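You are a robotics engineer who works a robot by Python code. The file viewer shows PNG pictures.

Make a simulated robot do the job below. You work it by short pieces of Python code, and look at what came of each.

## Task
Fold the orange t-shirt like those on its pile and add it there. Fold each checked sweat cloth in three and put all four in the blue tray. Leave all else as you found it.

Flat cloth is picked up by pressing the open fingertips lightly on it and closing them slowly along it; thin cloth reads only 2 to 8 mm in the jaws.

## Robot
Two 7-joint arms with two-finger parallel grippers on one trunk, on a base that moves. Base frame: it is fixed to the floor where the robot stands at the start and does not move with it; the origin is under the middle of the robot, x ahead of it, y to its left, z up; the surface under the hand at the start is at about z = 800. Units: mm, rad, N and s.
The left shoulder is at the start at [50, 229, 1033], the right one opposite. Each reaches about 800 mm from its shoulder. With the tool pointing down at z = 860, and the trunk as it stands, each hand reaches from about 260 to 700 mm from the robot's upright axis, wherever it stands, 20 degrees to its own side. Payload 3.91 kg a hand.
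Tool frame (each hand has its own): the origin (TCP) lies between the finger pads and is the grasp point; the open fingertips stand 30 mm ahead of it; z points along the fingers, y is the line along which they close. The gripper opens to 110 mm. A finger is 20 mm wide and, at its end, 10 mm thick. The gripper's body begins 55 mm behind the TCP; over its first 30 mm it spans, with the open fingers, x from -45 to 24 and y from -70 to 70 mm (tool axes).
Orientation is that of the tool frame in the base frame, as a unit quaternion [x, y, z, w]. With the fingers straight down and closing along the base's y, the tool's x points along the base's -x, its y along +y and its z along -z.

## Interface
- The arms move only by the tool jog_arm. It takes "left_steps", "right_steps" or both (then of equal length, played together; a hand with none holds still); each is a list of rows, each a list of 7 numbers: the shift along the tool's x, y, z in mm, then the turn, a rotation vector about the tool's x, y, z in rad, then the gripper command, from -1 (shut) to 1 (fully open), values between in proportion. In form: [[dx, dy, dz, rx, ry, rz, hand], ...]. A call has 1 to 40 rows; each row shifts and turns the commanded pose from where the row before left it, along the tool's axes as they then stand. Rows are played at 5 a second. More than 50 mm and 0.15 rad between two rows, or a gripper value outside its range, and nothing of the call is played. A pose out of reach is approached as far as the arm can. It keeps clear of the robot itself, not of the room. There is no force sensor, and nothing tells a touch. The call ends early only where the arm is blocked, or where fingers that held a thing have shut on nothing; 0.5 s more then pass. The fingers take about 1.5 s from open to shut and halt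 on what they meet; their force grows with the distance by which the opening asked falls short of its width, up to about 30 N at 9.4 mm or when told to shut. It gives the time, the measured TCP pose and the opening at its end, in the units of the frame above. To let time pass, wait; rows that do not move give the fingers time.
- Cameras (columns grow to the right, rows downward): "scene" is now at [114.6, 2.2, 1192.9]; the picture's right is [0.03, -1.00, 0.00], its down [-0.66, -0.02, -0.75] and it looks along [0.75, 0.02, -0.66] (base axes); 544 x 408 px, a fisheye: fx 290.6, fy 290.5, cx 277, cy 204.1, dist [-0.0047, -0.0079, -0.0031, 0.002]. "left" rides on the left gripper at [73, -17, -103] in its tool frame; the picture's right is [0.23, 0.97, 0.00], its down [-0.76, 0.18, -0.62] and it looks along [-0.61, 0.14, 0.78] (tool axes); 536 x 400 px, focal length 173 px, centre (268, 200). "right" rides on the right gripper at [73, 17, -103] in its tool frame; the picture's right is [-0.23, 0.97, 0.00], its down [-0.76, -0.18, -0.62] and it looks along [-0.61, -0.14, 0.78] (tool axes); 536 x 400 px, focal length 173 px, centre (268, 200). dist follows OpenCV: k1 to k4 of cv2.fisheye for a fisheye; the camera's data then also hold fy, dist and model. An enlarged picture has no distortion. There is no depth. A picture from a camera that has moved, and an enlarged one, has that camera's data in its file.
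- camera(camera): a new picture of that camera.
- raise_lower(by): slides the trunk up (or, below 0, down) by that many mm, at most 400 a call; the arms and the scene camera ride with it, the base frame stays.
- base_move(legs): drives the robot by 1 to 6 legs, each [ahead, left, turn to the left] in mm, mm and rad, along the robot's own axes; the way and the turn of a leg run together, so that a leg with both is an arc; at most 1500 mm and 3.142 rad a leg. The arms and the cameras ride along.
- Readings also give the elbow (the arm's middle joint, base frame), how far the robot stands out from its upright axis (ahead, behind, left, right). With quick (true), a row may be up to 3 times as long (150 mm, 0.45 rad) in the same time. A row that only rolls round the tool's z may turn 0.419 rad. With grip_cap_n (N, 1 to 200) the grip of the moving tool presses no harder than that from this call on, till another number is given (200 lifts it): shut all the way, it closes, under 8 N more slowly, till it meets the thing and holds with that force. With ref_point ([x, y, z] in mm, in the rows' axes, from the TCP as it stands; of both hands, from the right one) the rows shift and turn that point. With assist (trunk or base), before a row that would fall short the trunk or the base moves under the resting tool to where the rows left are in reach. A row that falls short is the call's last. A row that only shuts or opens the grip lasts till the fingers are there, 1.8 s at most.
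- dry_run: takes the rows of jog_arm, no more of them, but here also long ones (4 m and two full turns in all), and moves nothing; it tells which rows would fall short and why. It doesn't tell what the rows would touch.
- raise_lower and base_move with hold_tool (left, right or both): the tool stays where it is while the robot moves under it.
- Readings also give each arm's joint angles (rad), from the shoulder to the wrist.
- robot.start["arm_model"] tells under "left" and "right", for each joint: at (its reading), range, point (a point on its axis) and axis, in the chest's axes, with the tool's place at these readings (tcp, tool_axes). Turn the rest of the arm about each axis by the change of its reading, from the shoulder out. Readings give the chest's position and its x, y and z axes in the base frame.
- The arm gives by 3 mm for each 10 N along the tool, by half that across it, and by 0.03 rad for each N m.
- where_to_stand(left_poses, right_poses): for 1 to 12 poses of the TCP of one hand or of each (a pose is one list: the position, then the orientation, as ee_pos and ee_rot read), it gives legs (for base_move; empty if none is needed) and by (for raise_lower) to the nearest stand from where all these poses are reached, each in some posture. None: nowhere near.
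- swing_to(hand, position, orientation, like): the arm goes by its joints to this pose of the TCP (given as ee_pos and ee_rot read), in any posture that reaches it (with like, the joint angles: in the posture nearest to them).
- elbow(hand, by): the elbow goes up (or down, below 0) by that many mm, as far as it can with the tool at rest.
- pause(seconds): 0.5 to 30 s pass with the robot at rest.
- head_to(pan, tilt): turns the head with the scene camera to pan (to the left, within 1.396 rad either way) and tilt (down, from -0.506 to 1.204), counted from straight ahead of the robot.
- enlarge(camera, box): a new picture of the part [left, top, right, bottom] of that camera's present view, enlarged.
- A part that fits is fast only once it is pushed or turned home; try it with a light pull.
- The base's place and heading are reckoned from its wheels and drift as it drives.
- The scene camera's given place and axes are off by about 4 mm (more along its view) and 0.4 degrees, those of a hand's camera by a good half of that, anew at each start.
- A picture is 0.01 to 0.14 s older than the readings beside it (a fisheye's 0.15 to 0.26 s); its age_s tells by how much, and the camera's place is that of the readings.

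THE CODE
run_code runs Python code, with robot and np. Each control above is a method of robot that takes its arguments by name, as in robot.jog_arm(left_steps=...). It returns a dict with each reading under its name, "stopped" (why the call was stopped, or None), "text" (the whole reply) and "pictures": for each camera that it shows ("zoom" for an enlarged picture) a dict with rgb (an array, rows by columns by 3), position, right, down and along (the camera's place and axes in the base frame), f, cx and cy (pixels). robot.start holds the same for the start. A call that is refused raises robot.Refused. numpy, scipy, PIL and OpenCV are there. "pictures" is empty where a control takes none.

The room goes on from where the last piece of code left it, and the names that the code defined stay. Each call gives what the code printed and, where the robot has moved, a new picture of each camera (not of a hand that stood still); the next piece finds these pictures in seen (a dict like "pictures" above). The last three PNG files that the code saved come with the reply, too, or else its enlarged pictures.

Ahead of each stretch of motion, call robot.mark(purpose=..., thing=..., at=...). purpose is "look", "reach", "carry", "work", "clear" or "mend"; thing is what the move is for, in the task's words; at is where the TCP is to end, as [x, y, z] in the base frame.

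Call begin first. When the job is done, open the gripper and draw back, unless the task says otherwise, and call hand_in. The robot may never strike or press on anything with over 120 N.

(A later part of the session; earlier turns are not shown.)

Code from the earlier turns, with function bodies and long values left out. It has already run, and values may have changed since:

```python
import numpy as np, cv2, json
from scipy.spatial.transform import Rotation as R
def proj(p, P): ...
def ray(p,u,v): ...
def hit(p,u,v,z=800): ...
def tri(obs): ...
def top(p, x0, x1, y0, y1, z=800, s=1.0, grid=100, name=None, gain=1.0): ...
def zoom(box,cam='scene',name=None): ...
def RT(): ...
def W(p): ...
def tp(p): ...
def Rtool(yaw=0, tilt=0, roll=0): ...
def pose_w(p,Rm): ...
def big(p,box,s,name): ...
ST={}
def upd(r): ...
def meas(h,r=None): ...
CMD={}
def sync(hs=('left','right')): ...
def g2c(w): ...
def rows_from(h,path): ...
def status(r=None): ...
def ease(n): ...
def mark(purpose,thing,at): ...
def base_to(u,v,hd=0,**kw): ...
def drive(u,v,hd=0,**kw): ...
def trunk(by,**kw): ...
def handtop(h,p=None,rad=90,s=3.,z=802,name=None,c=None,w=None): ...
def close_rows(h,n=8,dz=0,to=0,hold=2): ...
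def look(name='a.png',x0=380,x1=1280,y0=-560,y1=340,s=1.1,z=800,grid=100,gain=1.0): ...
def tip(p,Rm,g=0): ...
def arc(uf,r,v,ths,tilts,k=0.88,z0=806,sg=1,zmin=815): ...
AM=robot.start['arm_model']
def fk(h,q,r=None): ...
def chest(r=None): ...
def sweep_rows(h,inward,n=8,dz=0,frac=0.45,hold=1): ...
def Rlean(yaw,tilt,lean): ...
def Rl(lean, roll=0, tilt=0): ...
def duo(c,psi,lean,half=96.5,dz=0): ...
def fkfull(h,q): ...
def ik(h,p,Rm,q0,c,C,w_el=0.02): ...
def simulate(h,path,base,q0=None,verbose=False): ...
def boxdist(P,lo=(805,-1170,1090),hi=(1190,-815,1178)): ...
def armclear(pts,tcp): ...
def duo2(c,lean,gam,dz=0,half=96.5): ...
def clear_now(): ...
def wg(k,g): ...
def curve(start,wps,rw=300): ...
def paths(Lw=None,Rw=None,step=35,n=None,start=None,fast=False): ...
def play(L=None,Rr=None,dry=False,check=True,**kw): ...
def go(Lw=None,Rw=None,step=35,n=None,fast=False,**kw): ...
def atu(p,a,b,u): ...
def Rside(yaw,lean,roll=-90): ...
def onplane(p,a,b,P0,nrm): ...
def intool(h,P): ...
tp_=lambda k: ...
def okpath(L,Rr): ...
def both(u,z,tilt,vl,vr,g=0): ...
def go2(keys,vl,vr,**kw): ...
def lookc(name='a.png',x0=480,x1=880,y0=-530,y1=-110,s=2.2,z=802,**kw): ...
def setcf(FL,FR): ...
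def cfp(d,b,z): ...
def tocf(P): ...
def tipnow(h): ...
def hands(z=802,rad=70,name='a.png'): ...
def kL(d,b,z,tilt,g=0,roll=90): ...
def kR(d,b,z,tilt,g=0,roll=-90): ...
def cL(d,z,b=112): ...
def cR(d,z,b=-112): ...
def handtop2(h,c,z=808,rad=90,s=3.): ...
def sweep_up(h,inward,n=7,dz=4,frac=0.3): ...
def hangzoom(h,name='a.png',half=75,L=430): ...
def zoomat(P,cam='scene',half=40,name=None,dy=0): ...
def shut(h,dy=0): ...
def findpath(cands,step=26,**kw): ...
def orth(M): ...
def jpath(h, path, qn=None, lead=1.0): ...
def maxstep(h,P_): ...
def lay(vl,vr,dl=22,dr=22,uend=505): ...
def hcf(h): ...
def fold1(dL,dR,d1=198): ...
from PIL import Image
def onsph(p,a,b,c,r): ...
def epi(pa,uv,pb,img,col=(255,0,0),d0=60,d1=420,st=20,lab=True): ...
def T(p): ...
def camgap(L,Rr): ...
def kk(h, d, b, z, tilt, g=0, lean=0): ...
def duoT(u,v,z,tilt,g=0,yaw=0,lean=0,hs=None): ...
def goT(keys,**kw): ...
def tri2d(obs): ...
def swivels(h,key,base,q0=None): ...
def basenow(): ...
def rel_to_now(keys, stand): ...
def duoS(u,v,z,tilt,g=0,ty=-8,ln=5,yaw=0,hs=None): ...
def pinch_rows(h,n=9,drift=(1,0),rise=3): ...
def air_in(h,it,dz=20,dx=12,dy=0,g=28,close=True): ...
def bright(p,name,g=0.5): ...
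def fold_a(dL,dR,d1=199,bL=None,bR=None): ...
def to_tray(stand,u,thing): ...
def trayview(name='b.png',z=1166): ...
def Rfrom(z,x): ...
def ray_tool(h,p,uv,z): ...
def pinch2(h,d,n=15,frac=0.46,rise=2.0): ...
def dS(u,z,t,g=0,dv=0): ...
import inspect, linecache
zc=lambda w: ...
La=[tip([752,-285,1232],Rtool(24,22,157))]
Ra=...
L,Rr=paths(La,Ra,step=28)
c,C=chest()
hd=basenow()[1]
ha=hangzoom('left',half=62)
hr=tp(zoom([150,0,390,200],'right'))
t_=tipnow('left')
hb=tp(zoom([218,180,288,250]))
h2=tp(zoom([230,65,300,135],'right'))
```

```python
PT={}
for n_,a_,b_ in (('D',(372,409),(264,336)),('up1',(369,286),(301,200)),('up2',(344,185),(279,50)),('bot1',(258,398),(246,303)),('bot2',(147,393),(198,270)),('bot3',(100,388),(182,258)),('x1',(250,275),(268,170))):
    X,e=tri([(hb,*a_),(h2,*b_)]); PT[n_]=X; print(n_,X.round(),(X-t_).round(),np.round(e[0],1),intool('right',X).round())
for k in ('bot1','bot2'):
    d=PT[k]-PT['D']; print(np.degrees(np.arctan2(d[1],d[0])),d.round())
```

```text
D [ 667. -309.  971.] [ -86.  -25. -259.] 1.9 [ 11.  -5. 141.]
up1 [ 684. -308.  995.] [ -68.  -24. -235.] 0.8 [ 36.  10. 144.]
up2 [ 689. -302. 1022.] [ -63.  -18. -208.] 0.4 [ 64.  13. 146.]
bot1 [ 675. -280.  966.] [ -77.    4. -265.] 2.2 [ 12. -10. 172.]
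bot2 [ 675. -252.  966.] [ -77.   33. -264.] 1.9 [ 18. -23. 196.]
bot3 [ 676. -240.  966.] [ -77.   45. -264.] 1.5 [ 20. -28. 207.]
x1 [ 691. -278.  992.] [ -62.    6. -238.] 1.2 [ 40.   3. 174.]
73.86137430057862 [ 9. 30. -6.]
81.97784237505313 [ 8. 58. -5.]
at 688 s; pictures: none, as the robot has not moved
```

```python
Rg=Rfrom([0.24,0.965,-0.09],[0.38,0,0.92]); tg=PT['D']+19*Rg[:,2]+12*Rg[:,0]+1*Rg[:,1]
_,Rr=paths(None,[tip(tg-50*Rg[:,2],Rg,28)],step=20); print(len(Rr),okpath(None,Rr))
mark('reach','red checked sweat cloth',tg-30*Rg[:,2])
play(None,Rr)
hr=tp(zoom([210,70,330,190],'right')); bright(hr,'b.png',0.6); hb2=tp(zoom([228,180,308,260])); bright(hb2,'a.png',0.7)
```

```text
7 (True, 'every row is in reach')
t 690.1 stopped None base [ 210.7 -339.3] hd -0.017 chest z 1182.0
  left [ 742.2 -288.9 1258.1] err [ 0.5  0.6 -1.7] 0.3deg w 9.8 elbow [ 511.9  -77.  1366.1] q [2.22, 0.19, -1.75, 1.19, -1.34, 1.71, 0.98]
  right [ 657.6 -369.2  986.6] err [-0.  -0.6 -0.8] 0.2deg w 28.1 elbow [ 424.9 -785.5 1039.9] q [0.87, 0.81, -1.26, 1.84, -0.53, 0.37, -1.21]
at 691 s; pictures: scene, right, b.png, a.png
```

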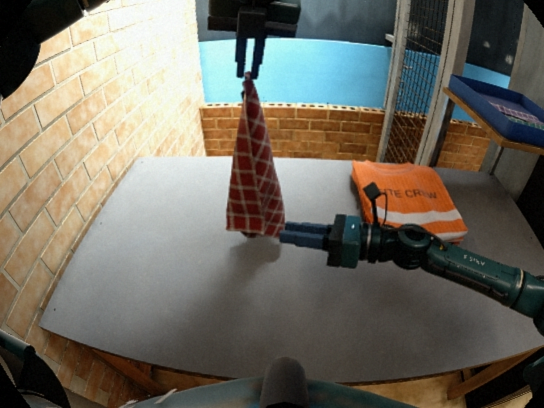

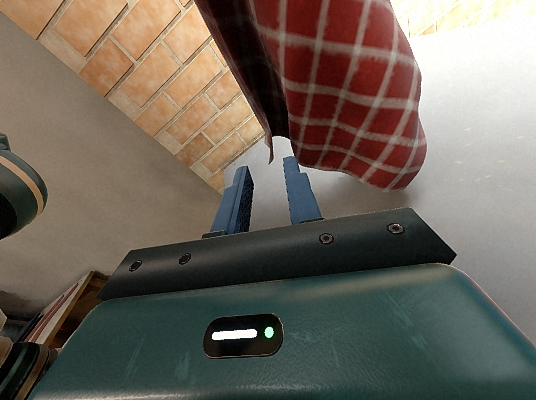

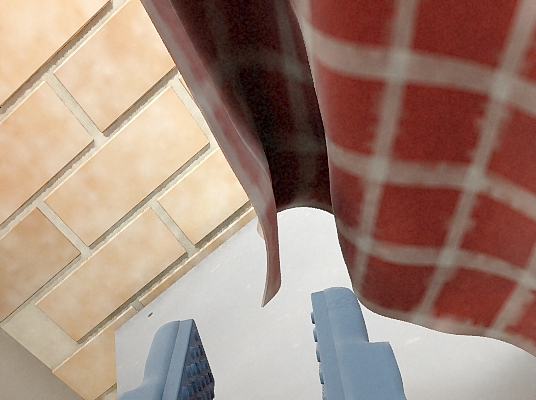

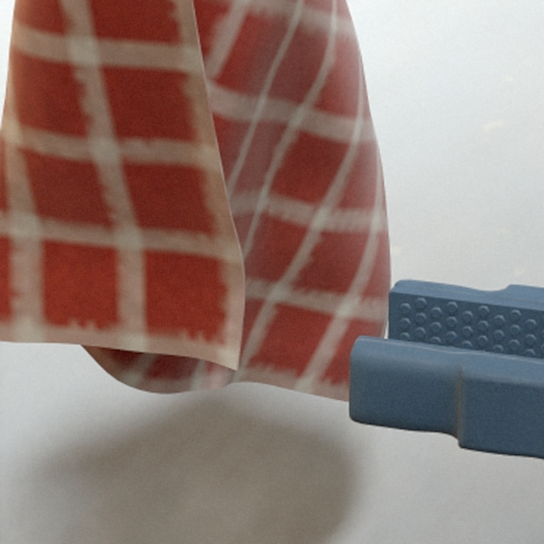

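```python
X,e=tri([(h2,264,336),(hr,263,307)]); it=intool('right',X); print(X,e,it)
X2,e=tri([(hb2,238,370),(hr,263,307)]); print(X2,e,intool('right',X2))
it=ray_tool('right',hr,(263,307),(it[2]+intool('right',X2)[2])/2); print(it,ray_tool('right',hr,(277,240),it[2]+1))
assert abs(it[2]-61)<10
air_in('right',it,dz=20,dx=11,dy=2,g=26)
h4=tp(zoom([210,100,320,210],'right')); bright(h4,'b.png',0.6); hb=tp(zoom([218,180,298,260])); bright(hb,'a.png',0.7)
```

```text
[ 669.  -306.6  973.3] [1.9169233199973112, 1.9169233199973568] [-8.8 -1.  64.3]
[ 667.2 -301.2  970.7] [2.5491564843479795, 2.549156484347995] [-11.9  -3.   69.4]
[-8.  -1.9 66.8] [11.7  6.9 67.8]
t 692.4 stopped None base [ 210.7 -339.3] hd -0.017 chest z 1182.1
  left [ 742.1 -289.  1258.1] err [ 0.4  0.6 -1.7] 0.3deg w 9.8 elbow [ 511.9  -77.  1366.1] q [2.22, 0.19, -1.75, 1.19, -1.34, 1.71, 0.98]
  right [ 672.9 -314.5  983. ] err [ 0.2 -0.2 -1.5] 0.1deg w 28.1 elbow [ 460.1 -746.4 1033. ] q [0.94, 0.65, -1.34, 1.75, -0.57, 0.29, -1.16]
at 692 s; pictures: scene, right, b.png, a.png
```

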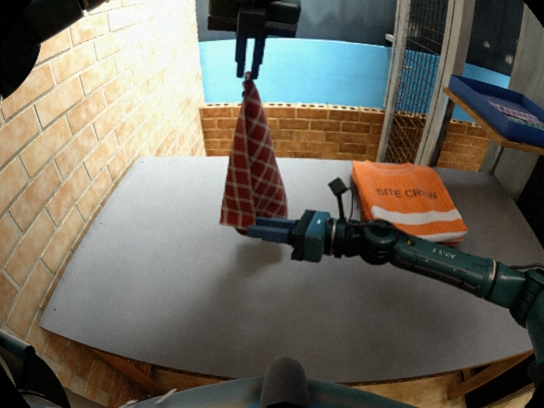

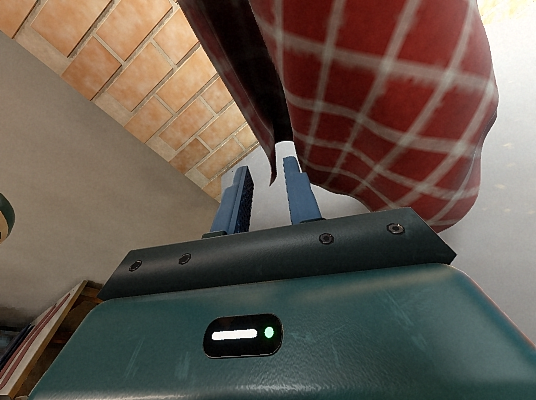

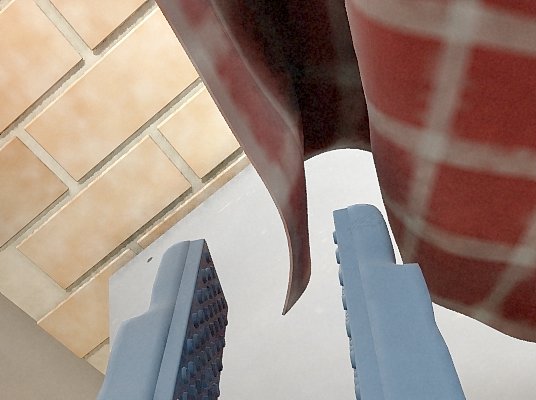

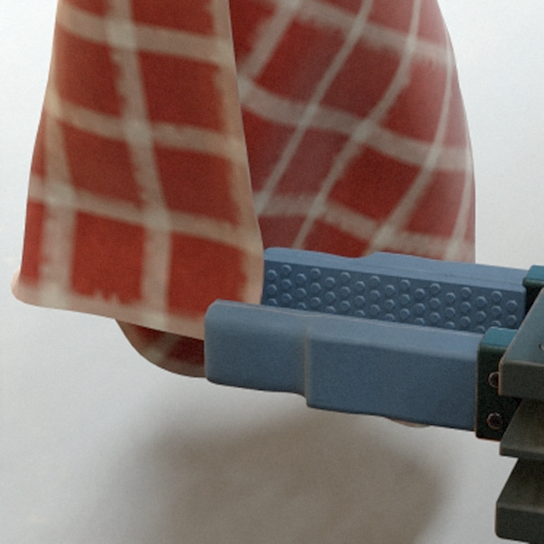

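```python
print(ray_tool('right',h4,(283,315),16),ray_tool('right',h4,(308,220),16))
p,Rm,g=CMD['right']
play(None,[(p+4*Rm[:,2]+1*Rm[:,1],Rm,22),(p+6*Rm[:,2]+3*Rm[:,1],Rm,12),(p+6*Rm[:,2]+4*Rm[:,1],Rm,0),(p+6*Rm[:,2]+4*Rm[:,1],Rm,0)])
h4=tp(zoom([210,100,320,210],'right')); bright(h4,'b.png',0.6); hb=tp(zoom([218,180,298,260])); bright(hb,'a.png',0.7)
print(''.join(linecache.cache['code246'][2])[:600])
```

```text
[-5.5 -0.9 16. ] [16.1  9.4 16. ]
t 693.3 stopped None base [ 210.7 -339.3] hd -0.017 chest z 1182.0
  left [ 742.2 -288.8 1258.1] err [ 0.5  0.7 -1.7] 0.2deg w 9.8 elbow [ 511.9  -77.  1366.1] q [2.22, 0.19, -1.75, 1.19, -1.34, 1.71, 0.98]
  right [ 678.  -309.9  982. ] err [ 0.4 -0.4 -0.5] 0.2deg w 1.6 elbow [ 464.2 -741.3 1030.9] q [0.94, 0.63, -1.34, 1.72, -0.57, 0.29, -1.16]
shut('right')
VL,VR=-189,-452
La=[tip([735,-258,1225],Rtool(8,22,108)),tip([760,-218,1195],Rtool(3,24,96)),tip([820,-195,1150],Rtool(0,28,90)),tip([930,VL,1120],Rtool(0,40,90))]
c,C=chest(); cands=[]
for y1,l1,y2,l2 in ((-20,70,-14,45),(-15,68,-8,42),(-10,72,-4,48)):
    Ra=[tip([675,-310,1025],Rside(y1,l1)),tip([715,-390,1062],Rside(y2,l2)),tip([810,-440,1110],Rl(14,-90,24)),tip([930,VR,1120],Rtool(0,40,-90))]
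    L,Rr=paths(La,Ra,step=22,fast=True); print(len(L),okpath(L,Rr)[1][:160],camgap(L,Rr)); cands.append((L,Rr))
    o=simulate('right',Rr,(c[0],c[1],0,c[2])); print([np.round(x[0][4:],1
at 694 s; pictures: scene, right, b.png, a.png
```

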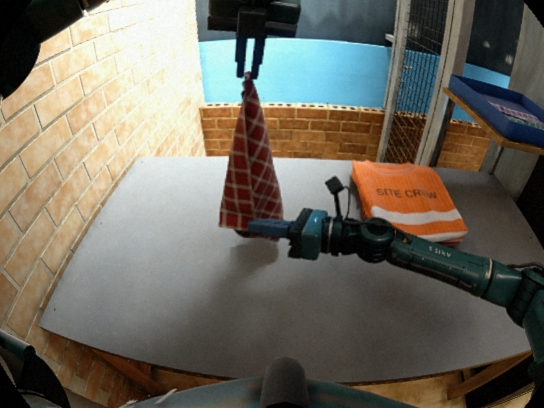

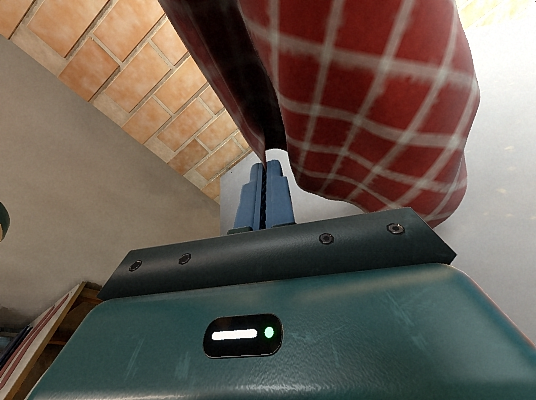

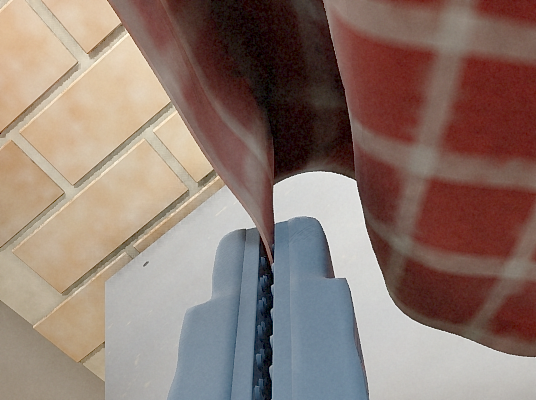

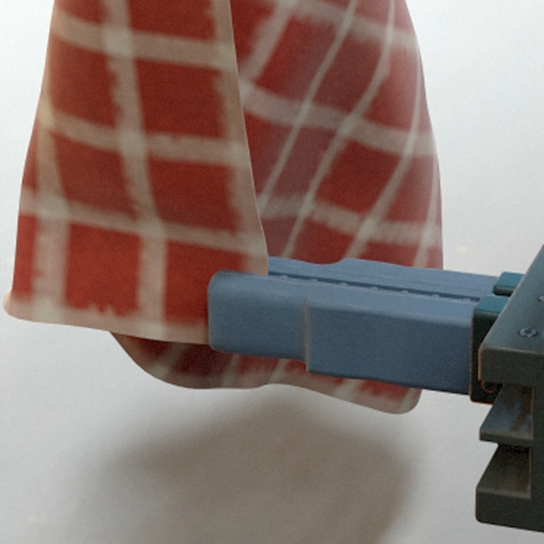

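```python
tL=tp_(CMD['left']); tR=tp_(CMD['right']); print(tL,tR)
La=[tip([742,-232,1208],Rtool(16,20,135)),tip([720,-190,1150],Rtool(6,14,102)),tip([685,-190,1105],Rside(8,-14,90)),tip([625,-200,1040],Rside(18,-48,90)),tip([610,-265,1000],Rside(32,-76,90))]
Ra=[tip([690,-345,1030],Rside(-14,66)),tip([705,-405,1110],Rside(-10,40)),tip([720,-415,1190],Rtool(-8,14,-104)),tip([725,-410,1232],Rtool(-12,20,-118))]
L,_=paths(La,None,n=26); _,Rr=paths(None,Ra,n=20)
Rj=jpath('right',Rr,qn=[2.2,0.3,-1.65,1.3,-1.3,1.7,0.2]); Rj=Rj+[Rj[-1]]*(len(L)-len(Rj))
print(len(L),len(Rj),maxstep('right',Rj),maxstep('left',L),okpath(L,Rj),camgap(L,Rj))
print([int(np.linalg.norm(tp_(l)-tp_(r))) for l,r in zip(L,Rj)])
print([int(tp_(r)[2]-tp_(l)[2]) for l,r in zip(L,Rj)])
c,C=chest()
for h,P_ in (('left',L),('right',Rj)):
    o=simulate(h,P_,(c[0],c[1],hd,c[2])); print([np.round(x[0],1).tolist() for x in o[::4]+[o[-1]]],max(x[1] for x in o),[x[2][3][1].round() for x in o[::4]])
```

```text
[ 752. -285. 1232.] [ 684.9 -280.5  979.8]
26 26 (np.float64(32.132966437741445), 0.11802990157055082) (np.float64(22.41826058408578), 0.13444367528337142) (True, 'every row is in reach') [191. 205. 230.]
[255, 248, 240, 231, 223, 216, 211, 210, 213, 214, 216, 220, 223, 230, 239, 251, 264, 278, 292, 303, 306, 305, 303, 301, 298, 296]
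[-246, -238, -226, -212, -195, -175, -149, -118, -85, -57, -31, -5, 21, 50, 78, 106, 132, 156, 177, 194, 203, 211, 218, 223, 228, 232]
[[2.2, 0.2, -1.7, 1.2, -1.3, 1.7, 0.9], [2.2, 0.4, -1.7, 1.4, -1.4, 1.7, 0.6], [2.1, 0.5, -1.7, 1.5, -1.4, 1.6, 0.1], [2.0, 0.7, -1.7, 1.6, -1.3, 1.6, -0.3], [1.8, 1.0, -1.6, 1.9, -1.2, 1.2, -0.4], [1.6, 1.4, -1.7, 2.2, -1.2, 0.6, -0.5], [0.9, 1.3, -1.3, 2.4, -2.3, 0.2, 0.3], [0.6, 1.2, -1.0, 2.4, -2.5, 0.2, 0.4]] 0.032304576214243055 [np.float64(-69.0), np.float64(-23.0), np.float64(21.0), np.float64(62.0), np.float64(142.0), np.float64(185.0), np.float64(180.0)]
[[1.0, 0.7, -1.4, 1.7, -0.6, 0.3, -1.1], [1.3, 0.8, -1.5, 1.7, -0.6, 0.5, -1.0], [1.7, 0.9, -1.6, 1.7, -0.8, 0.9, -0.7], [2.0, 0.7, -1.7, 1.6, -1.0, 1.2, -0.3], [2.3, 0.4, -1.8, 1.4, -1.1, 1.4, -0.0], [2.4, 0.3, -1.9, 1.3, -1.1, 1.5, 0.1], [2.4, 0.3, -1.9, 1.3, -1.1, 1.5, 0.1], [2.4, 0.3, -1.9, 1.3, -1.1, 1.5, 0.1]] 0.0009966399992316216 [np.float64(-747.0), np.float64(-774.0), np.float64(-794.0), np.float64(-748.0), np.float64(-677.0), np.float64(-632.0), np.float64(-632.0)]
at 695 s; pictures: scene
```

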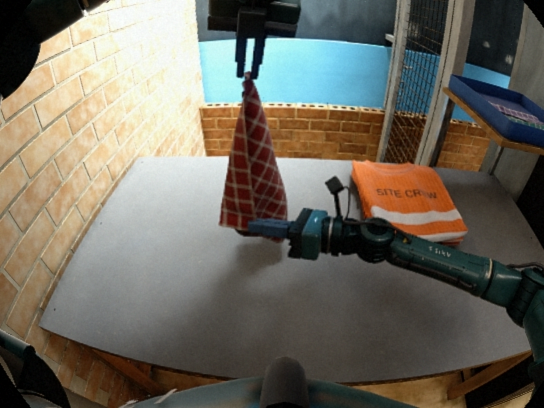

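```python
La=[tip([742,-232,1208],Rtool(16,20,135)),tip([720,-190,1150],Rtool(6,14,102)),tip([688,-192,1105],Rside(6,-14,90)),tip([640,-205,1040],Rside(12,-48,90)),tip([632,-262,992],Rside(20,-76,90))]
L,_=paths(La,None,n=26)
L=[(p,Rm,0 if i<11 else 20 if i==11 else 30) for i,(p,Rm,g) in enumerate(L)]
ok,t=okpath(L,Rj); print(ok,t,camgap(L,Rj),[int(np.linalg.norm(tp_(l)-tp_(r))) for l,r in zip(L,Rj)])
o=simulate('left',L,(c[0],c[1],hd,c[2])); print([np.round(x[0],1).tolist() for x in o[16::2]+[o[-1]]],max(x[2][3][1] for x in o))
if ok and max(x[2][3][1] for x in o)<205 and o[-1][0][4]>-1.6:
    mark('reach','red checked sweat cloth',[622,-235,999])
    play(L,Rj); upd(robot.pause(seconds=1.2))
    ha=hangzoom('right',half=62); bright(ha,'a.png',0.55); hl=tp(zoom([150,0,390,200],'left')); bright(hl,'b.png',0.6); hr=tp(zoom([160,60,340,220],'right',name='c.png'))
```

```text
True every row is in reach [188. 201. 230.] [255, 248, 240, 231, 223, 216, 211, 210, 213, 214, 216, 219, 222, 227, 236, 245, 256, 269, 281, 293, 297, 299, 298, 298, 297, 296]
[[1.8, 1.0, -1.6, 1.9, -1.2, 1.3, -0.5], [1.7, 1.1, -1.6, 2.0, -1.1, 1.0, -0.6], [1.5, 1.3, -1.6, 2.1, -1.0, 0.7, -0.8], [1.3, 1.3, -1.6, 2.1, -0.9, 0.5, -1.0], [1.1, 1.2, -1.4, 2.1, -0.7, 0.3, -1.2], [0.9, 1.2, -1.3, 2.1, -0.6, 0.3, -1.4]] 177.34252029977887
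t 700.5 stopped None base [ 210.7 -339.3] hd -0.017 chest z 1181.7
  left [ 622.1 -234.1  997.6] err [ 0.   0.5 -1.7] 0.2deg w 29.5 elbow [ 375.8  168.4 1107.8] q [0.93, 1.2, -1.33, 2.13, -0.62, 0.27, -1.4]
  right [ 715.4 -408.5 1258.9] err [ 0.4 -0.7 -1.3] 0.2deg w 1.6 elbow [ 464.7 -628.2 1402. ] q [2.4, 0.24, -1.96, 1.33, -1.08, 1.49, 0.07]
at 703 s; pictures: scene, right, left, a.png, b.png, c.png
```

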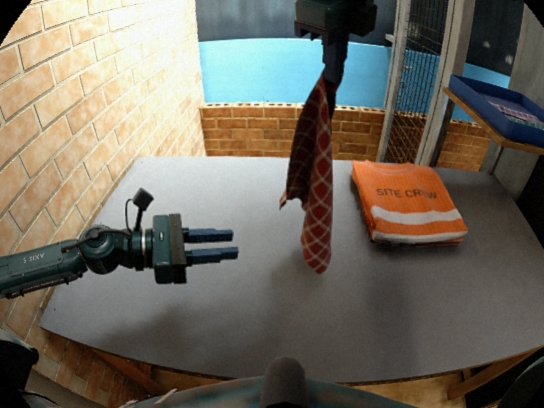

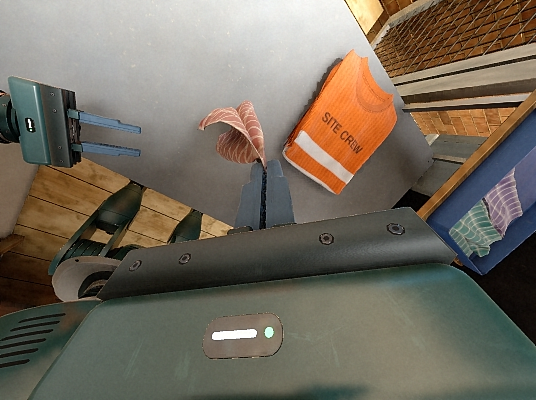

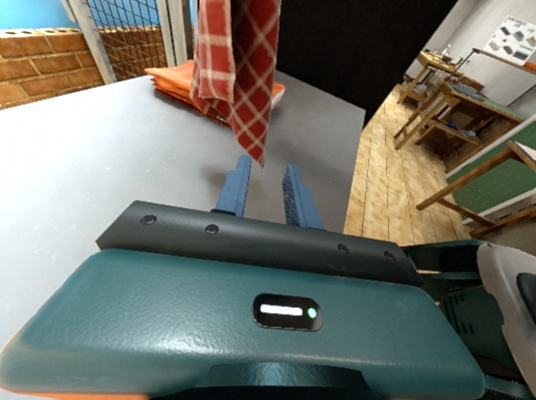

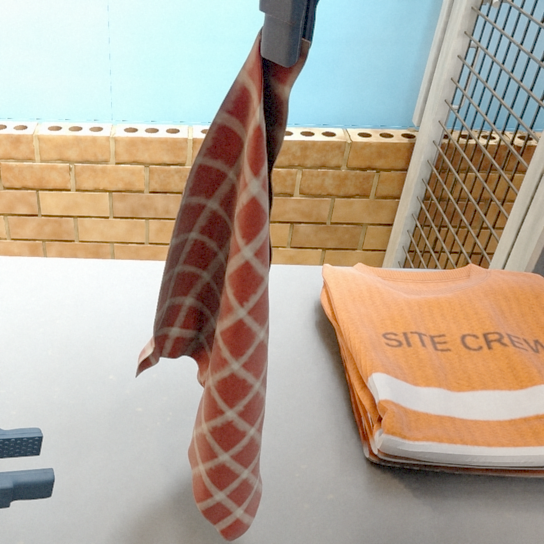

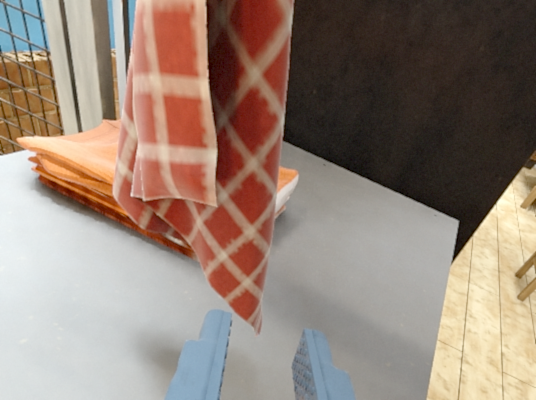

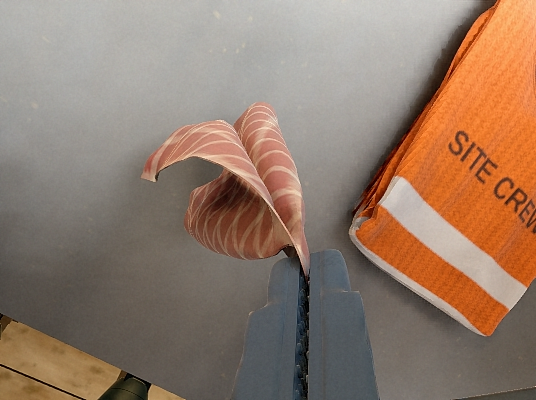

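```python
t_=tipnow('right'); print(t_)
hb=tp(zoom([268,165,323,220])); bright(hb,'a.png',0.55); h2=tp(zoom([180,45,260,115],'left')); bright(h2,'b.png',0.7); h3=tp(zoom([190,95,250,145],'right',name='c.png'))
```

```text
[ 725.5 -410.7 1230.7]
at 705 s; pictures: a.png, b.png, c.png
```

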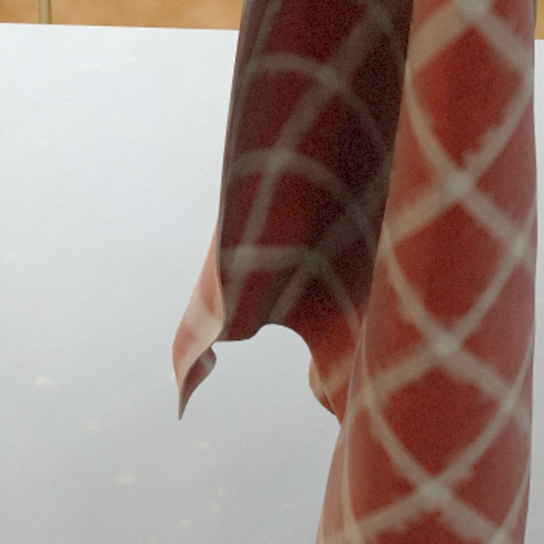

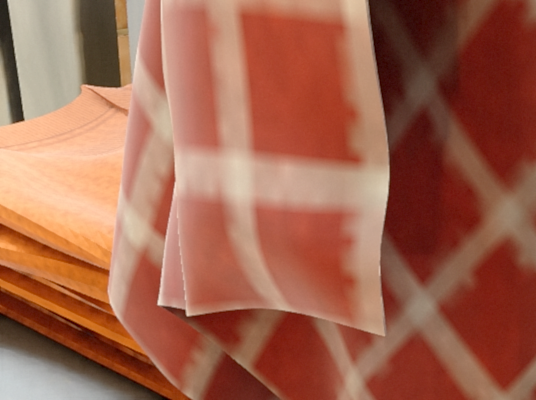

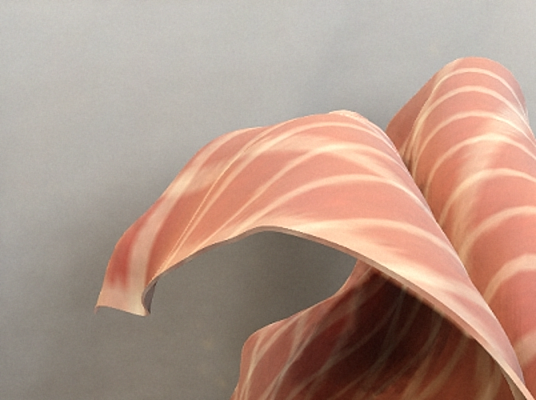

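```python
PT={}
for n_,obs in (('A',[(hb,180,420),(h2,385,336),(h3,98,308)]),('K',[(hb,222,322),(h2,389,175),(h3,148,315)]),('A_LR',[(h2,385,336),(h3,98,308)]),('A_LS',[(hb,180,420),(h2,385,336)]),('b1',[(hb,215,358),(h2,275,308)]),('b1b',[(hb,172,350),(h2,280,295)]),('b2',[(hb,213,343),(h2,188,315)]),('b2b',[(hb,255,335),(h2,160,305)]),('up2',[(hb,221,255),(h2,368,5)]),('x1',[(h2,238,178),(h3,195,185)]),('b1R',[(h2,280,303),(h3,118,245)])):
    X,e=tri(obs); PT[n_]=X; print(n_,X.round(),(X-t_).round(),np.round(e,1),intool('left',X).round())
```

```text
A [ 698. -337.  995.] [ -28.   74. -236.] [2.9 3.7 1.5] [ 27. -36. 119.]
K [ 705. -347. 1020.] [ -20.   64. -211.] [1.8 2.9 2.2] [ 54. -40. 125.]
A_LR [ 699. -337.  997.] [ -27.   74. -233.] [2.1 2.1] [ 29. -37. 119.]
A_LS [ 699. -336.  995.] [ -27.   74. -236.] [3.2 3.2] [ 27. -37. 119.]
b1 [ 730. -345.  987.] [   4.   66. -244.] [2. 2.] [ 23. -63. 139.]
b1b [ 722. -334.  996.] [  -4.   77. -235.] [1.8 1.8] [ 29. -60. 124.]
b2 [ 751. -345.  976.] [  25.   66. -255.] [3.5 3.5] [ 15. -83. 148.]
b2b [ 766. -357.  967.] [  41.   54. -263.] [4.7 4.7] [ 10. -94. 167.]
up2 [ 711. -345. 1040.] [ -15.   66. -190.] [4.8 4.8] [ 74. -45. 120.]
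x1 [ 735. -343. 1011.] [  10.   68. -220.] [2.4 2.4] [ 47. -69. 133.]
b1R [ 716. -333.  998.] [  -9.   78. -233.] [5.2 5.2] [ 30. -55. 121.]
at 705 s; pictures: none, as the robot has not moved
```

```python
Rz=R.from_euler('z',-58,degrees=True).as_matrix(); tR=np.array([655,-405,1232.])
Ap=tR+Rz@(PT['A']-t_); print(Ap)
Rg=Rfrom([0.41,-0.88,-0.24],[-0.12,-0.3,0.94]); tg=Ap+19*Rg[:,2]+11*Rg[:,0]
L,Rr=paths([tip(tg-68*Rg[:,2],Rg,30)],[tip(tR,Rtool(-16,20,-172))],step=24); ok,t=okpath(L,Rr); print(len(L),ok,t,camgap(L,Rr))
for h,P_ in (('left',L),('right',Rr)):
    o=simulate(h,P_,(c[0],c[1],hd,c[2])); print([np.round(x[0],1).tolist() for x in o[::4]+[o[-1]]],o[-1][2][3])
if ok:
    mark('reach','red checked sweat cloth',tg-30*Rg[:,2])
    play(L,Rr); upd(robot.pause(seconds=0.8))
    hl=tp(zoom([200,50,340,190],'left')); bright(hl,'b.png',0.7); hb=zoomat(Ap,half=38); bright(hb,'a.png',0.6); h3=tp(zoom([215,80,315,170],'right',name='c.png'))
```

```text
[ 702.9 -342.2  996.4]
13 True every row is in reach [346. 235. 386.]
[[1.0, 1.2, -1.4, 2.1, -0.6, 0.3, -1.4], [1.1, 1.1, -1.5, 2.1, -0.7, 0.2, -1.3], [1.2, 1.1, -1.6, 2.1, -0.8, 0.1, -1.3], [1.3, 1.0, -1.7, 2.1, -0.8, 0.1, -1.2], [1.3, 1.0, -1.7, 2.1, -0.8, 0.1, -1.2]] [ 438.3  140.9 1139.4]
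[[2.4, 0.2, -2.0, 1.3, -1.1, 1.5, 0.1], [2.5, 0.3, -2.0, 1.4, -1.0, 1.5, 0.5], [2.6, 0.3, -2.0, 1.5, -1.0, 1.4, 0.9], [2.6, 0.3, -2.1, 1.6, -0.9, 1.4, 1.2], [2.6, 0.3, -2.1, 1.6, -0.9, 1.4, 1.2]] [ 412.6 -632.2 1441.7]
t 708.3 stopped None base [ 210.7 -339.3] hd -0.017 chest z 1181.7
  left [ 669.6 -275.8 1024.6] err [ 0.4  0.2 -1.1] 0.2deg w 29.5 elbow [ 438.   141.  1136.9] q [1.32, 1.03, -1.67, 2.07, -0.87, 0.06, -1.21]
  right [ 646.  -402.3 1259.4] err [ 0.9 -0.1 -0.8] 0.3deg w 1.6 elbow [ 414.  -631.7 1440. ] q [2.61, 0.25, -2.06, 1.58, -0.92, 1.42, 1.19]
at 710 s; pictures: scene, right, left, b.png, a.png, c.png
```

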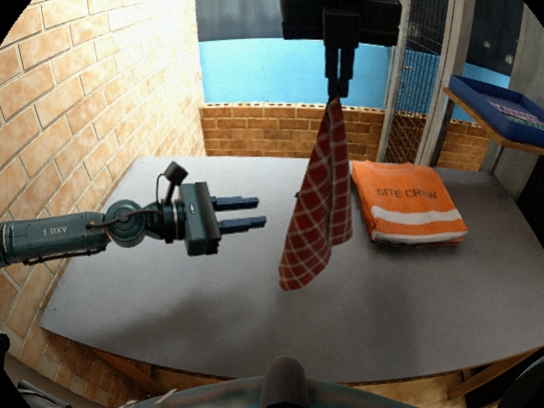

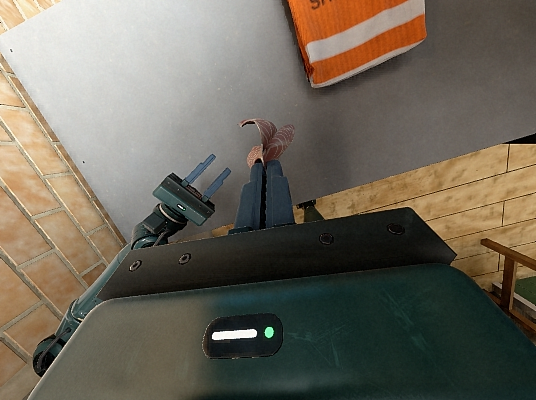

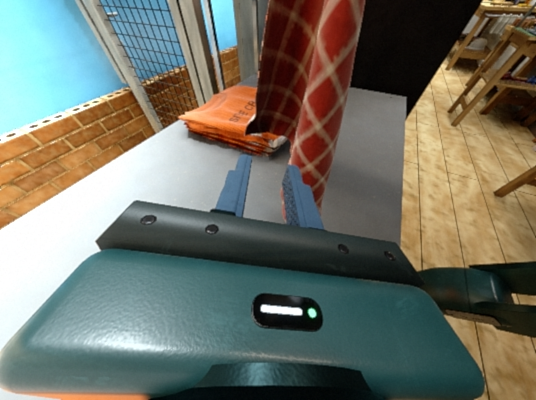

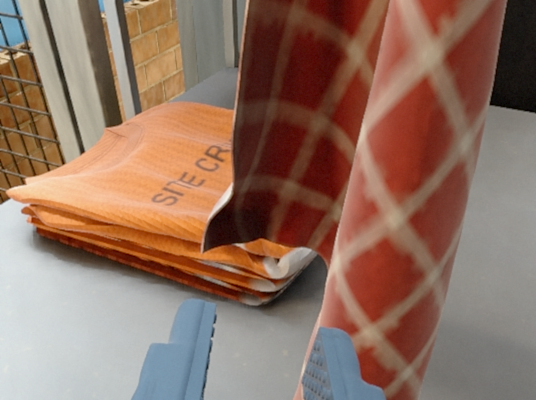

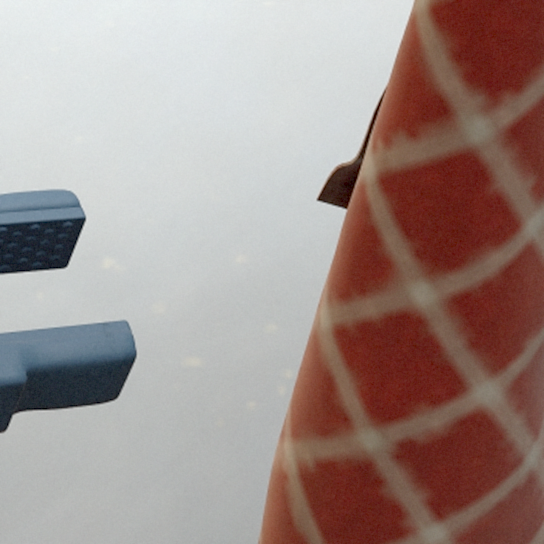

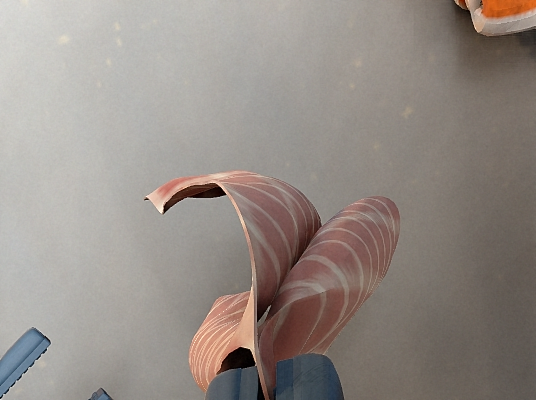

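```python
t_=tipnow('right')
h2=tp(zoom([225,95,295,150],'left')); bright(h2,'b.png',0.5); h4=tp(zoom([228,108,276,144],'right',name='c.png'))
for n_,obs in (('A',[(hb,318,200),(hl,202,252),(h3,144,199)]),('A_LS',[(hb,318,200),(hl,202,252)]),('A_LR',[(hl,202,252),(h3,144,199)]),('K',[(hb,358,160),(hl,232,195),(h3,162,213)])):
    X,e=tri(obs); PT[n_]=X; print(n_,X.round(),(X-t_).round(),np.round(e,1),intool('left',X).round())
```

```text
A [ 734. -358. 1000.] [  78.   48. -231.] [4.8 4.  2.6] [ -6. -23. 104.]
A_LS [ 731. -355. 1002.] [  76.   51. -229.] [3.9 3.9] [ -4. -22. 100.]
A_LR [ 735. -360. 1002.] [  79.   46. -229.] [1.9 1.9] [ -3. -24. 106.]
K [ 722. -366. 1023.] [  67.   39. -209.] [4.4 3.8 2.4] [ 20. -15. 102.]
at 711 s; pictures: b.png, c.png
```

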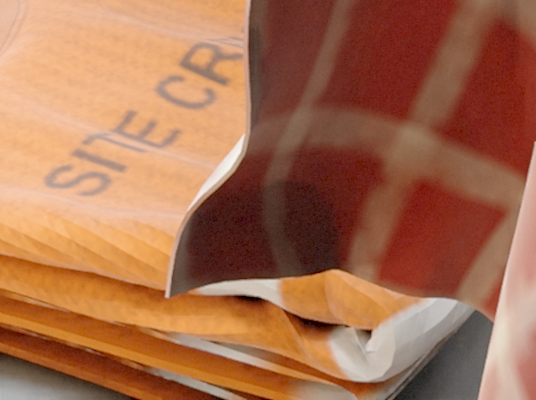

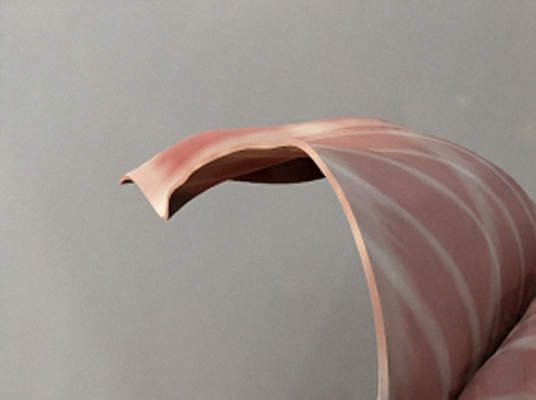

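```python
A0,e=tri([(h2,168,297),(h4,120,183)]); K0,e2=tri([(h2,245,150),(h4,166,218)]); print(A0.round(1),e,K0.round(1),e2)
for uv,z in (((120,183),A0[2]),((150,160),A0[2]+2),((190,135),A0[2]),((290,125),A0[2]-5),((166,218),K0[2]),((215,180),K0[2]-5)): print(uv,hit(h4,*uv,z=z).round())
for uv in ((215,283),(280,277),(340,270)):
    for z in (1000,995,990): 
        X=hit(h2,*uv,z=z); print(uv,X.round(),proj(h4,X).round(),end=' | ')
    print()
```

```text
[ 735.1 -362.4 1003.3] [3.389956964827043, 3.3899569648269385] [ 723.8 -371.  1026.2] [3.2189543002892136, 3.218954300289165]
(120, 183) [ 732. -364. 1003.]
(150, 160) [ 733. -371. 1005.]
(190, 135) [ 735. -379. 1003.]
(290, 125) [ 730. -396.  998.]
(166, 218) [ 721. -372. 1026.]
(215, 180) [ 724. -382. 1021.]
(215, 283) [ 736. -373. 1000.] [161. 141.] | (215, 283) [ 740. -380.  995.] [191. 106.] | (215, 283) [ 745. -387.  990.] [221.  71.] | 
(280, 277) [ 727. -380. 1000.] [213. 180.] | (280, 277) [ 731. -387.  995.] [245. 146.] | (280, 277) [ 734. -394.  990.] [276. 113.] | 
(340, 270) [ 718. -386. 1000.] [262. 215.] | (340, 270) [ 722. -393.  995.] [296. 182.] | (340, 270) [ 725. -401.  990.] [329. 150.] |
at 711 s; pictures: none, as the robot has not moved
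```

```python
A0=np.array([735,-360,1003.])
Rg=Rfrom([0.17,-0.955,-0.24],[-0.27,-0.27,0.92]); tg=A0+19*Rg[:,2]+11*Rg[:,0]+3*Rg[:,1]
L,_=paths([tip(tg-42*Rg[:,2],Rg,30)],None,step=20); print(len(L),okpath(L,None))
mark('reach','red checked sweat cloth',tg-30*Rg[:,2])
play(L,None)
hl=tp(zoom([210,90,330,200],'left')); bright(hl,'b.png',0.6); h3=tp(zoom([205,100,285,160],'right',name='c.png'))
```

```text
5 (True, 'every row is in reach')
t 712.2 stopped None base [ 210.7 -339.3] hd -0.017 chest z 1181.9
  left [ 720.2 -312.  1024.2] err [ 0.   0.7 -0.8] 0.1deg w 29.5 elbow [ 482.1   88.6 1087.9] q [1.14, 0.78, -1.33, 1.67, -0.71, 0.55, -1.56]
  right [ 645.7 -402.4 1259.4] err [ 0.5 -0.2 -0.8] 0.3deg w 1.6 elbow [ 414.  -632.4 1440.2] q [2.61, 0.25, -2.06, 1.58, -0.92, 1.42, 1.19]
at 712 s; pictures: scene, left, b.png, c.png
```

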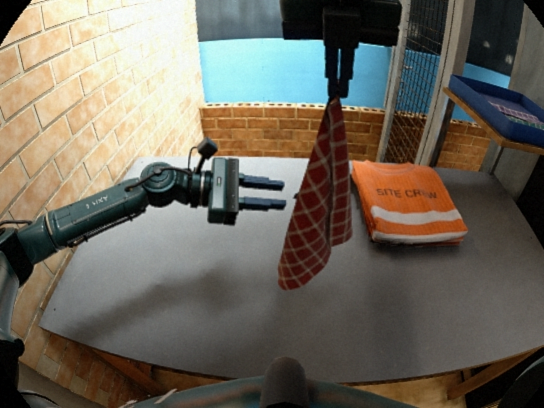

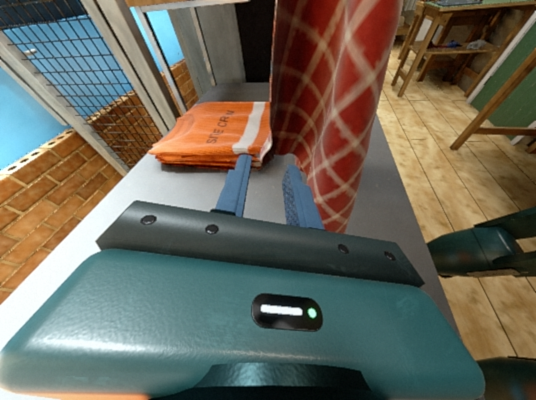

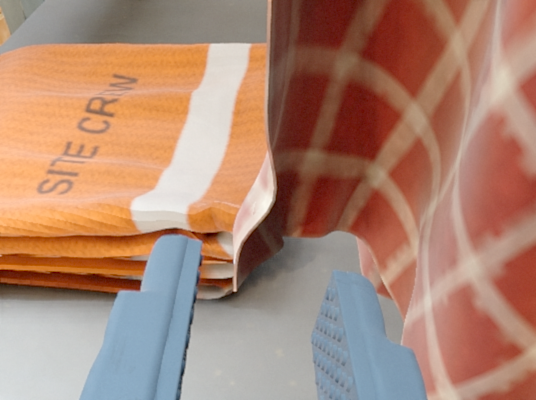

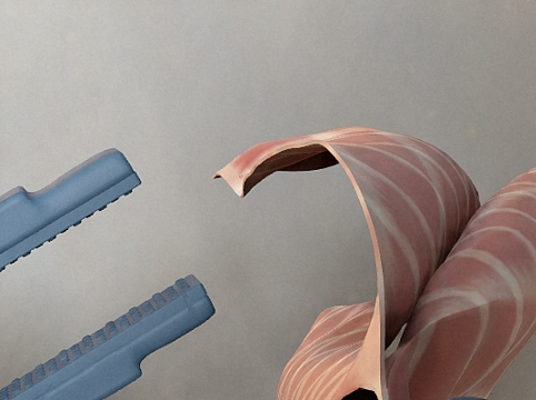

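```python
X,e=tri([(h2,168,297),(hl,235,292)]); print(X,e,intool('left',X))
X2,e=tri([(h3,215,177),(hl,235,292)]); print(X2,e,intool('left',X2))
# the right camera sees the left fingertips too: far finger's upper inner tip, near finger's upper inner tip
p,Rm=meas('left'); w=ST['r']['left_width']
print(proj(h3,np.array([p+Rm@[10,-w/2,30],p+Rm@[10,w/2,30],p+Rm@[-10,w/2,30]])).round())
zd=(intool('left',X)[2]+intool('left',X2)[2])/2
print(ray_tool('left',hl,(235,292),zd),ray_tool('left',hl,(275,190),zd+3))
```

```text
[ 733.8 -352.7 1008.5] [1.3014174032569916, 1.3014174032569021] [-6.8 -4.3 45. ]
[ 733.1 -358.4 1001.4] [3.13735530642425, 3.1373553064241] [-11.6  -0.9  52.1]
[[130. 168.]
 [187. 263.]
 [177. 253.]]
[-10.1  -4.2  48.5] [18.5 -0.2 51.5]
at 712 s; pictures: none, as the robot has not moved
```

```python
air_in('left',np.array([-10.1,-4.2,49.]),dz=19,dx=10,dy=5,g=29)
hl=tp(zoom([210,110,330,220],'left')); bright(hl,'b.png',0.6); h3=tp(zoom([215,100,285,155],'right',name='c.png'))
```

```text
t 713.3 stopped None base [ 210.7 -339.3] hd -0.017 chest z 1181.9
  left [ 726.3 -347.6 1013.6] err [ 0.3  0.7 -1.2] 0.2deg w 29.5 elbow [ 500.1   62.8 1081. ] q [1.15, 0.68, -1.36, 1.61, -0.75, 0.49, -1.54]
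  right [ 645.8 -402.3 1259.4] err [ 0.7 -0.2 -0.8] 0.3deg w 1.6 elbow [ 414.  -632.4 1440.2] q [2.61, 0.25, -2.06, 1.58, -0.92, 1.42, 1.19]
at 713 s; pictures: scene, left, b.png, c.png
```

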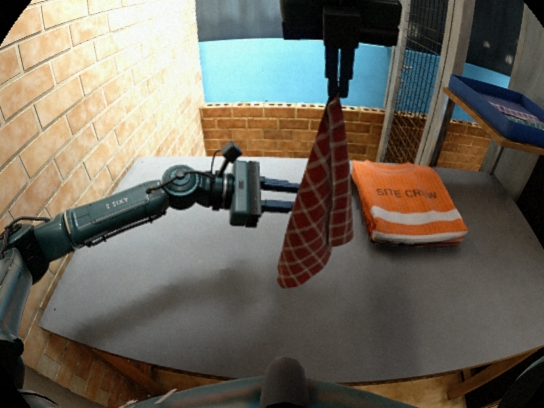

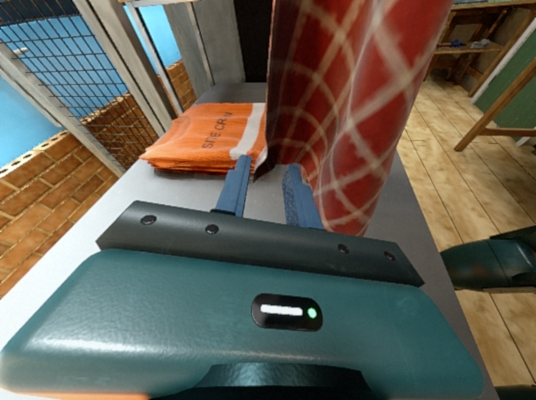

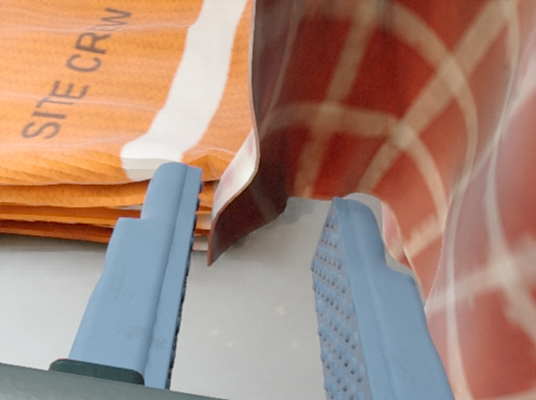

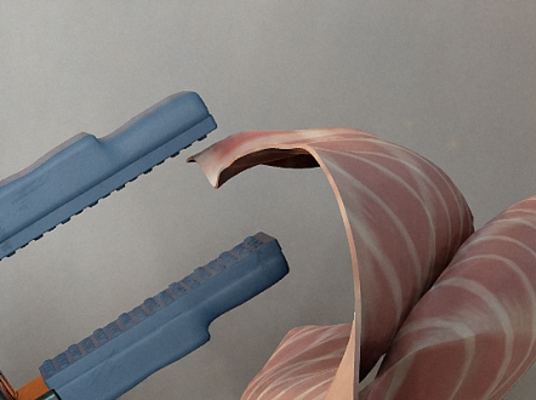

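```python
p,Rm,g=CMD['left']; sh=lambda x,y,z:p+Rm@np.array([x,y,z],float)
play([(sh(-1,-2,6),Rm,26),(sh(-1,-3,7),Rm,14),(sh(-1,-3,7),Rm,0),(sh(-1,-3,7),Rm,0)],None)
hl=tp(zoom([210,110,330,220],'left')); bright(hl,'b.png',0.6); h3=tp(zoom([215,100,285,155],'right',name='c.png'))
tL=tp_(CMD['left']); tR=tp_(CMD['right']); print(tL,tR,np.linalg.norm(tL-tR))
```

```text
t 714.7 stopped None base [ 210.7 -339.3] hd -0.017 chest z 1181.9
  left [ 730.7 -354.2 1011.8] err [ 0.4  0.2 -1.3] 0.3deg w 1.8 elbow [ 504.    55.8 1080.2] q [1.15, 0.65, -1.37, 1.59, -0.75, 0.49, -1.54]
  right [ 645.8 -402.3 1259.4] err [ 0.7 -0.2 -0.8] 0.3deg w 1.6 elbow [ 414.  -632.4 1440.2] q [2.61, 0.25, -2.06, 1.58, -0.92, 1.42, 1.19]
[ 735.4 -383.1 1005.9] [ 655. -405. 1232.] 240.9560726849742
at 715 s; pictures: scene, left, b.png, c.png
```

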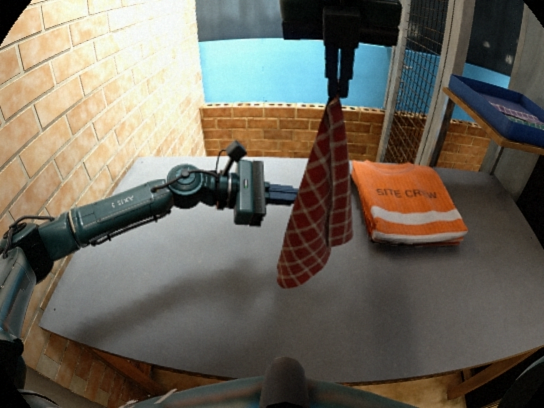

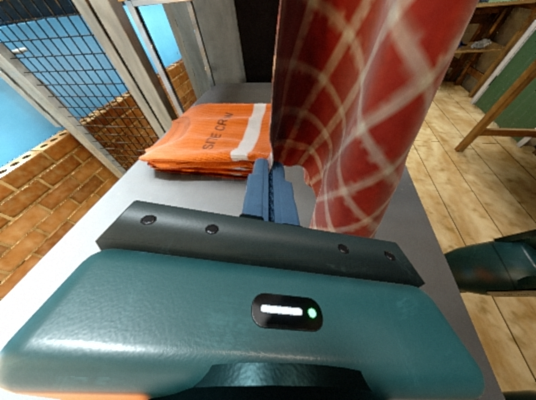

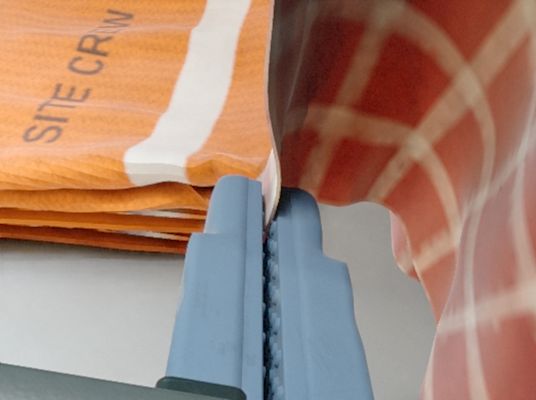

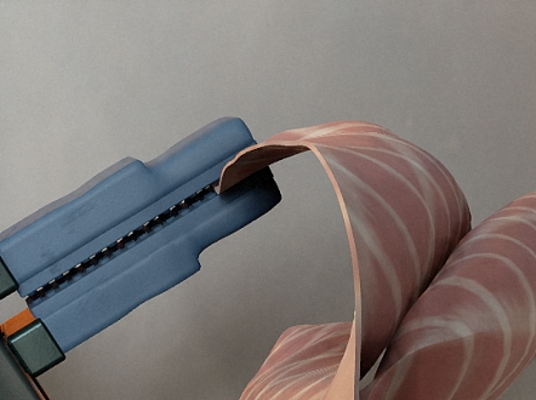

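```python
VL,VR=-192,-449
Ra=[tip([700,-428,1220],Rtool(-10,22,-134)),tip([765,-442,1190],Rtool(-3,24,-102)),tip([830,-446,1150],Rtool(0,28,-90)),tip([930,VR,1120],Rtool(0,40,-90))]
La=[tip([738,-325,1030],Rside(10,-64,90)),tip([765,-255,1065],Rside(8,-42,90)),tip([830,-205,1105],Rl(-14,90,24)),tip([930,VL,1120],Rtool(0,40,90))]
L,Rr=paths(La,Ra,step=20,fast=True)
Lj=jpath('left',L,qn=[2.0,0.2,-2.1,0.92,-1.4,0.9,-0.8]); print(len(Lj),maxstep('left',Lj),maxstep('right',Rr),okpath(Lj,Rr),camgap(Lj,Rr))
print([int(np.linalg.norm(tp_(l)-tp_(r))) for l,r in zip(Lj,Rr)])
o=simulate('left',Lj,(c[0],c[1],hd,c[2])); print([np.round(x[0][4:],1).tolist() for x in o[::2]],max(x[2][3][1] for x in o))
```

```text
21 (np.float64(23.662659394752193), 0.09082267185035665) (np.float64(19.44327904402644), 0.16086066878449937) (True, 'every row is in reach') [111. 185. 185.]
[239, 236, 233, 229, 225, 221, 219, 218, 219, 221, 225, 229, 234, 240, 245, 247, 250, 252, 254, 256, 257]
[[-0.8, 0.5, -1.5], [-0.8, 0.5, -1.5], [-0.9, 0.6, -1.4], [-1.0, 0.6, -1.3], [-1.1, 0.7, -1.2], [-1.2, 0.8, -1.1], [-1.3, 0.8, -1.0], [-1.4, 0.9, -0.9], [-1.5, 1.0, -0.9], [-1.6, 1.0, -0.8], [-1.7, 1.0, -0.8]] 106.311975215556
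at 715 s; pictures: scene
```

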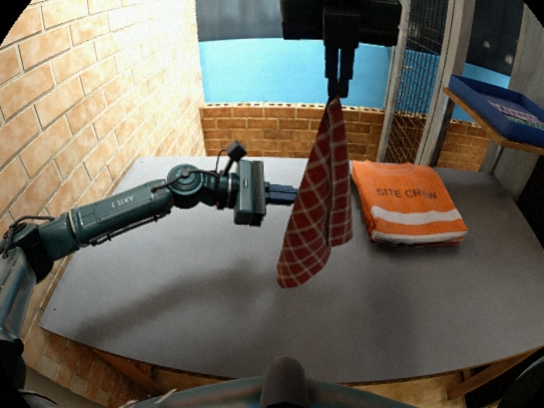

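```python
mark('work','red checked sweat cloth',[910,-320,1143])
play(Lj,Rr,quick=True); upd(robot.pause(seconds=0.6))
hb=tp(zoom([195,70,365,240])); bright(hb,'b.png',0.7)
a=zoom([220,90,340,200],'left'); b=zoom([200,90,320,200],'right')
Image.fromarray(np.hstack([a['rgb'],b['rgb']])).save('a.png')
```

```text
t 719.4 stopped None base [ 210.7 -339.3] hd -0.017 chest z 1182.4
  left [ 911.  -191.  1141.7] err [ 0.3  1.  -1.3] 0.2deg w 1.8 elbow [ 541.9  -21.  1285. ] q [1.95, 0.38, -1.93, 1.09, -1.64, 1.03, -0.76]
  right [ 910.5 -449.8 1142.3] err [-0.2 -0.8 -0.7] 0.4deg w 1.6 elbow [ 538.3 -616.  1296.9] q [1.98, 0.19, -2.04, 0.97, -1.51, 0.97, -0.75]
at 721 s; pictures: scene, right, left, b.png, a.png
```

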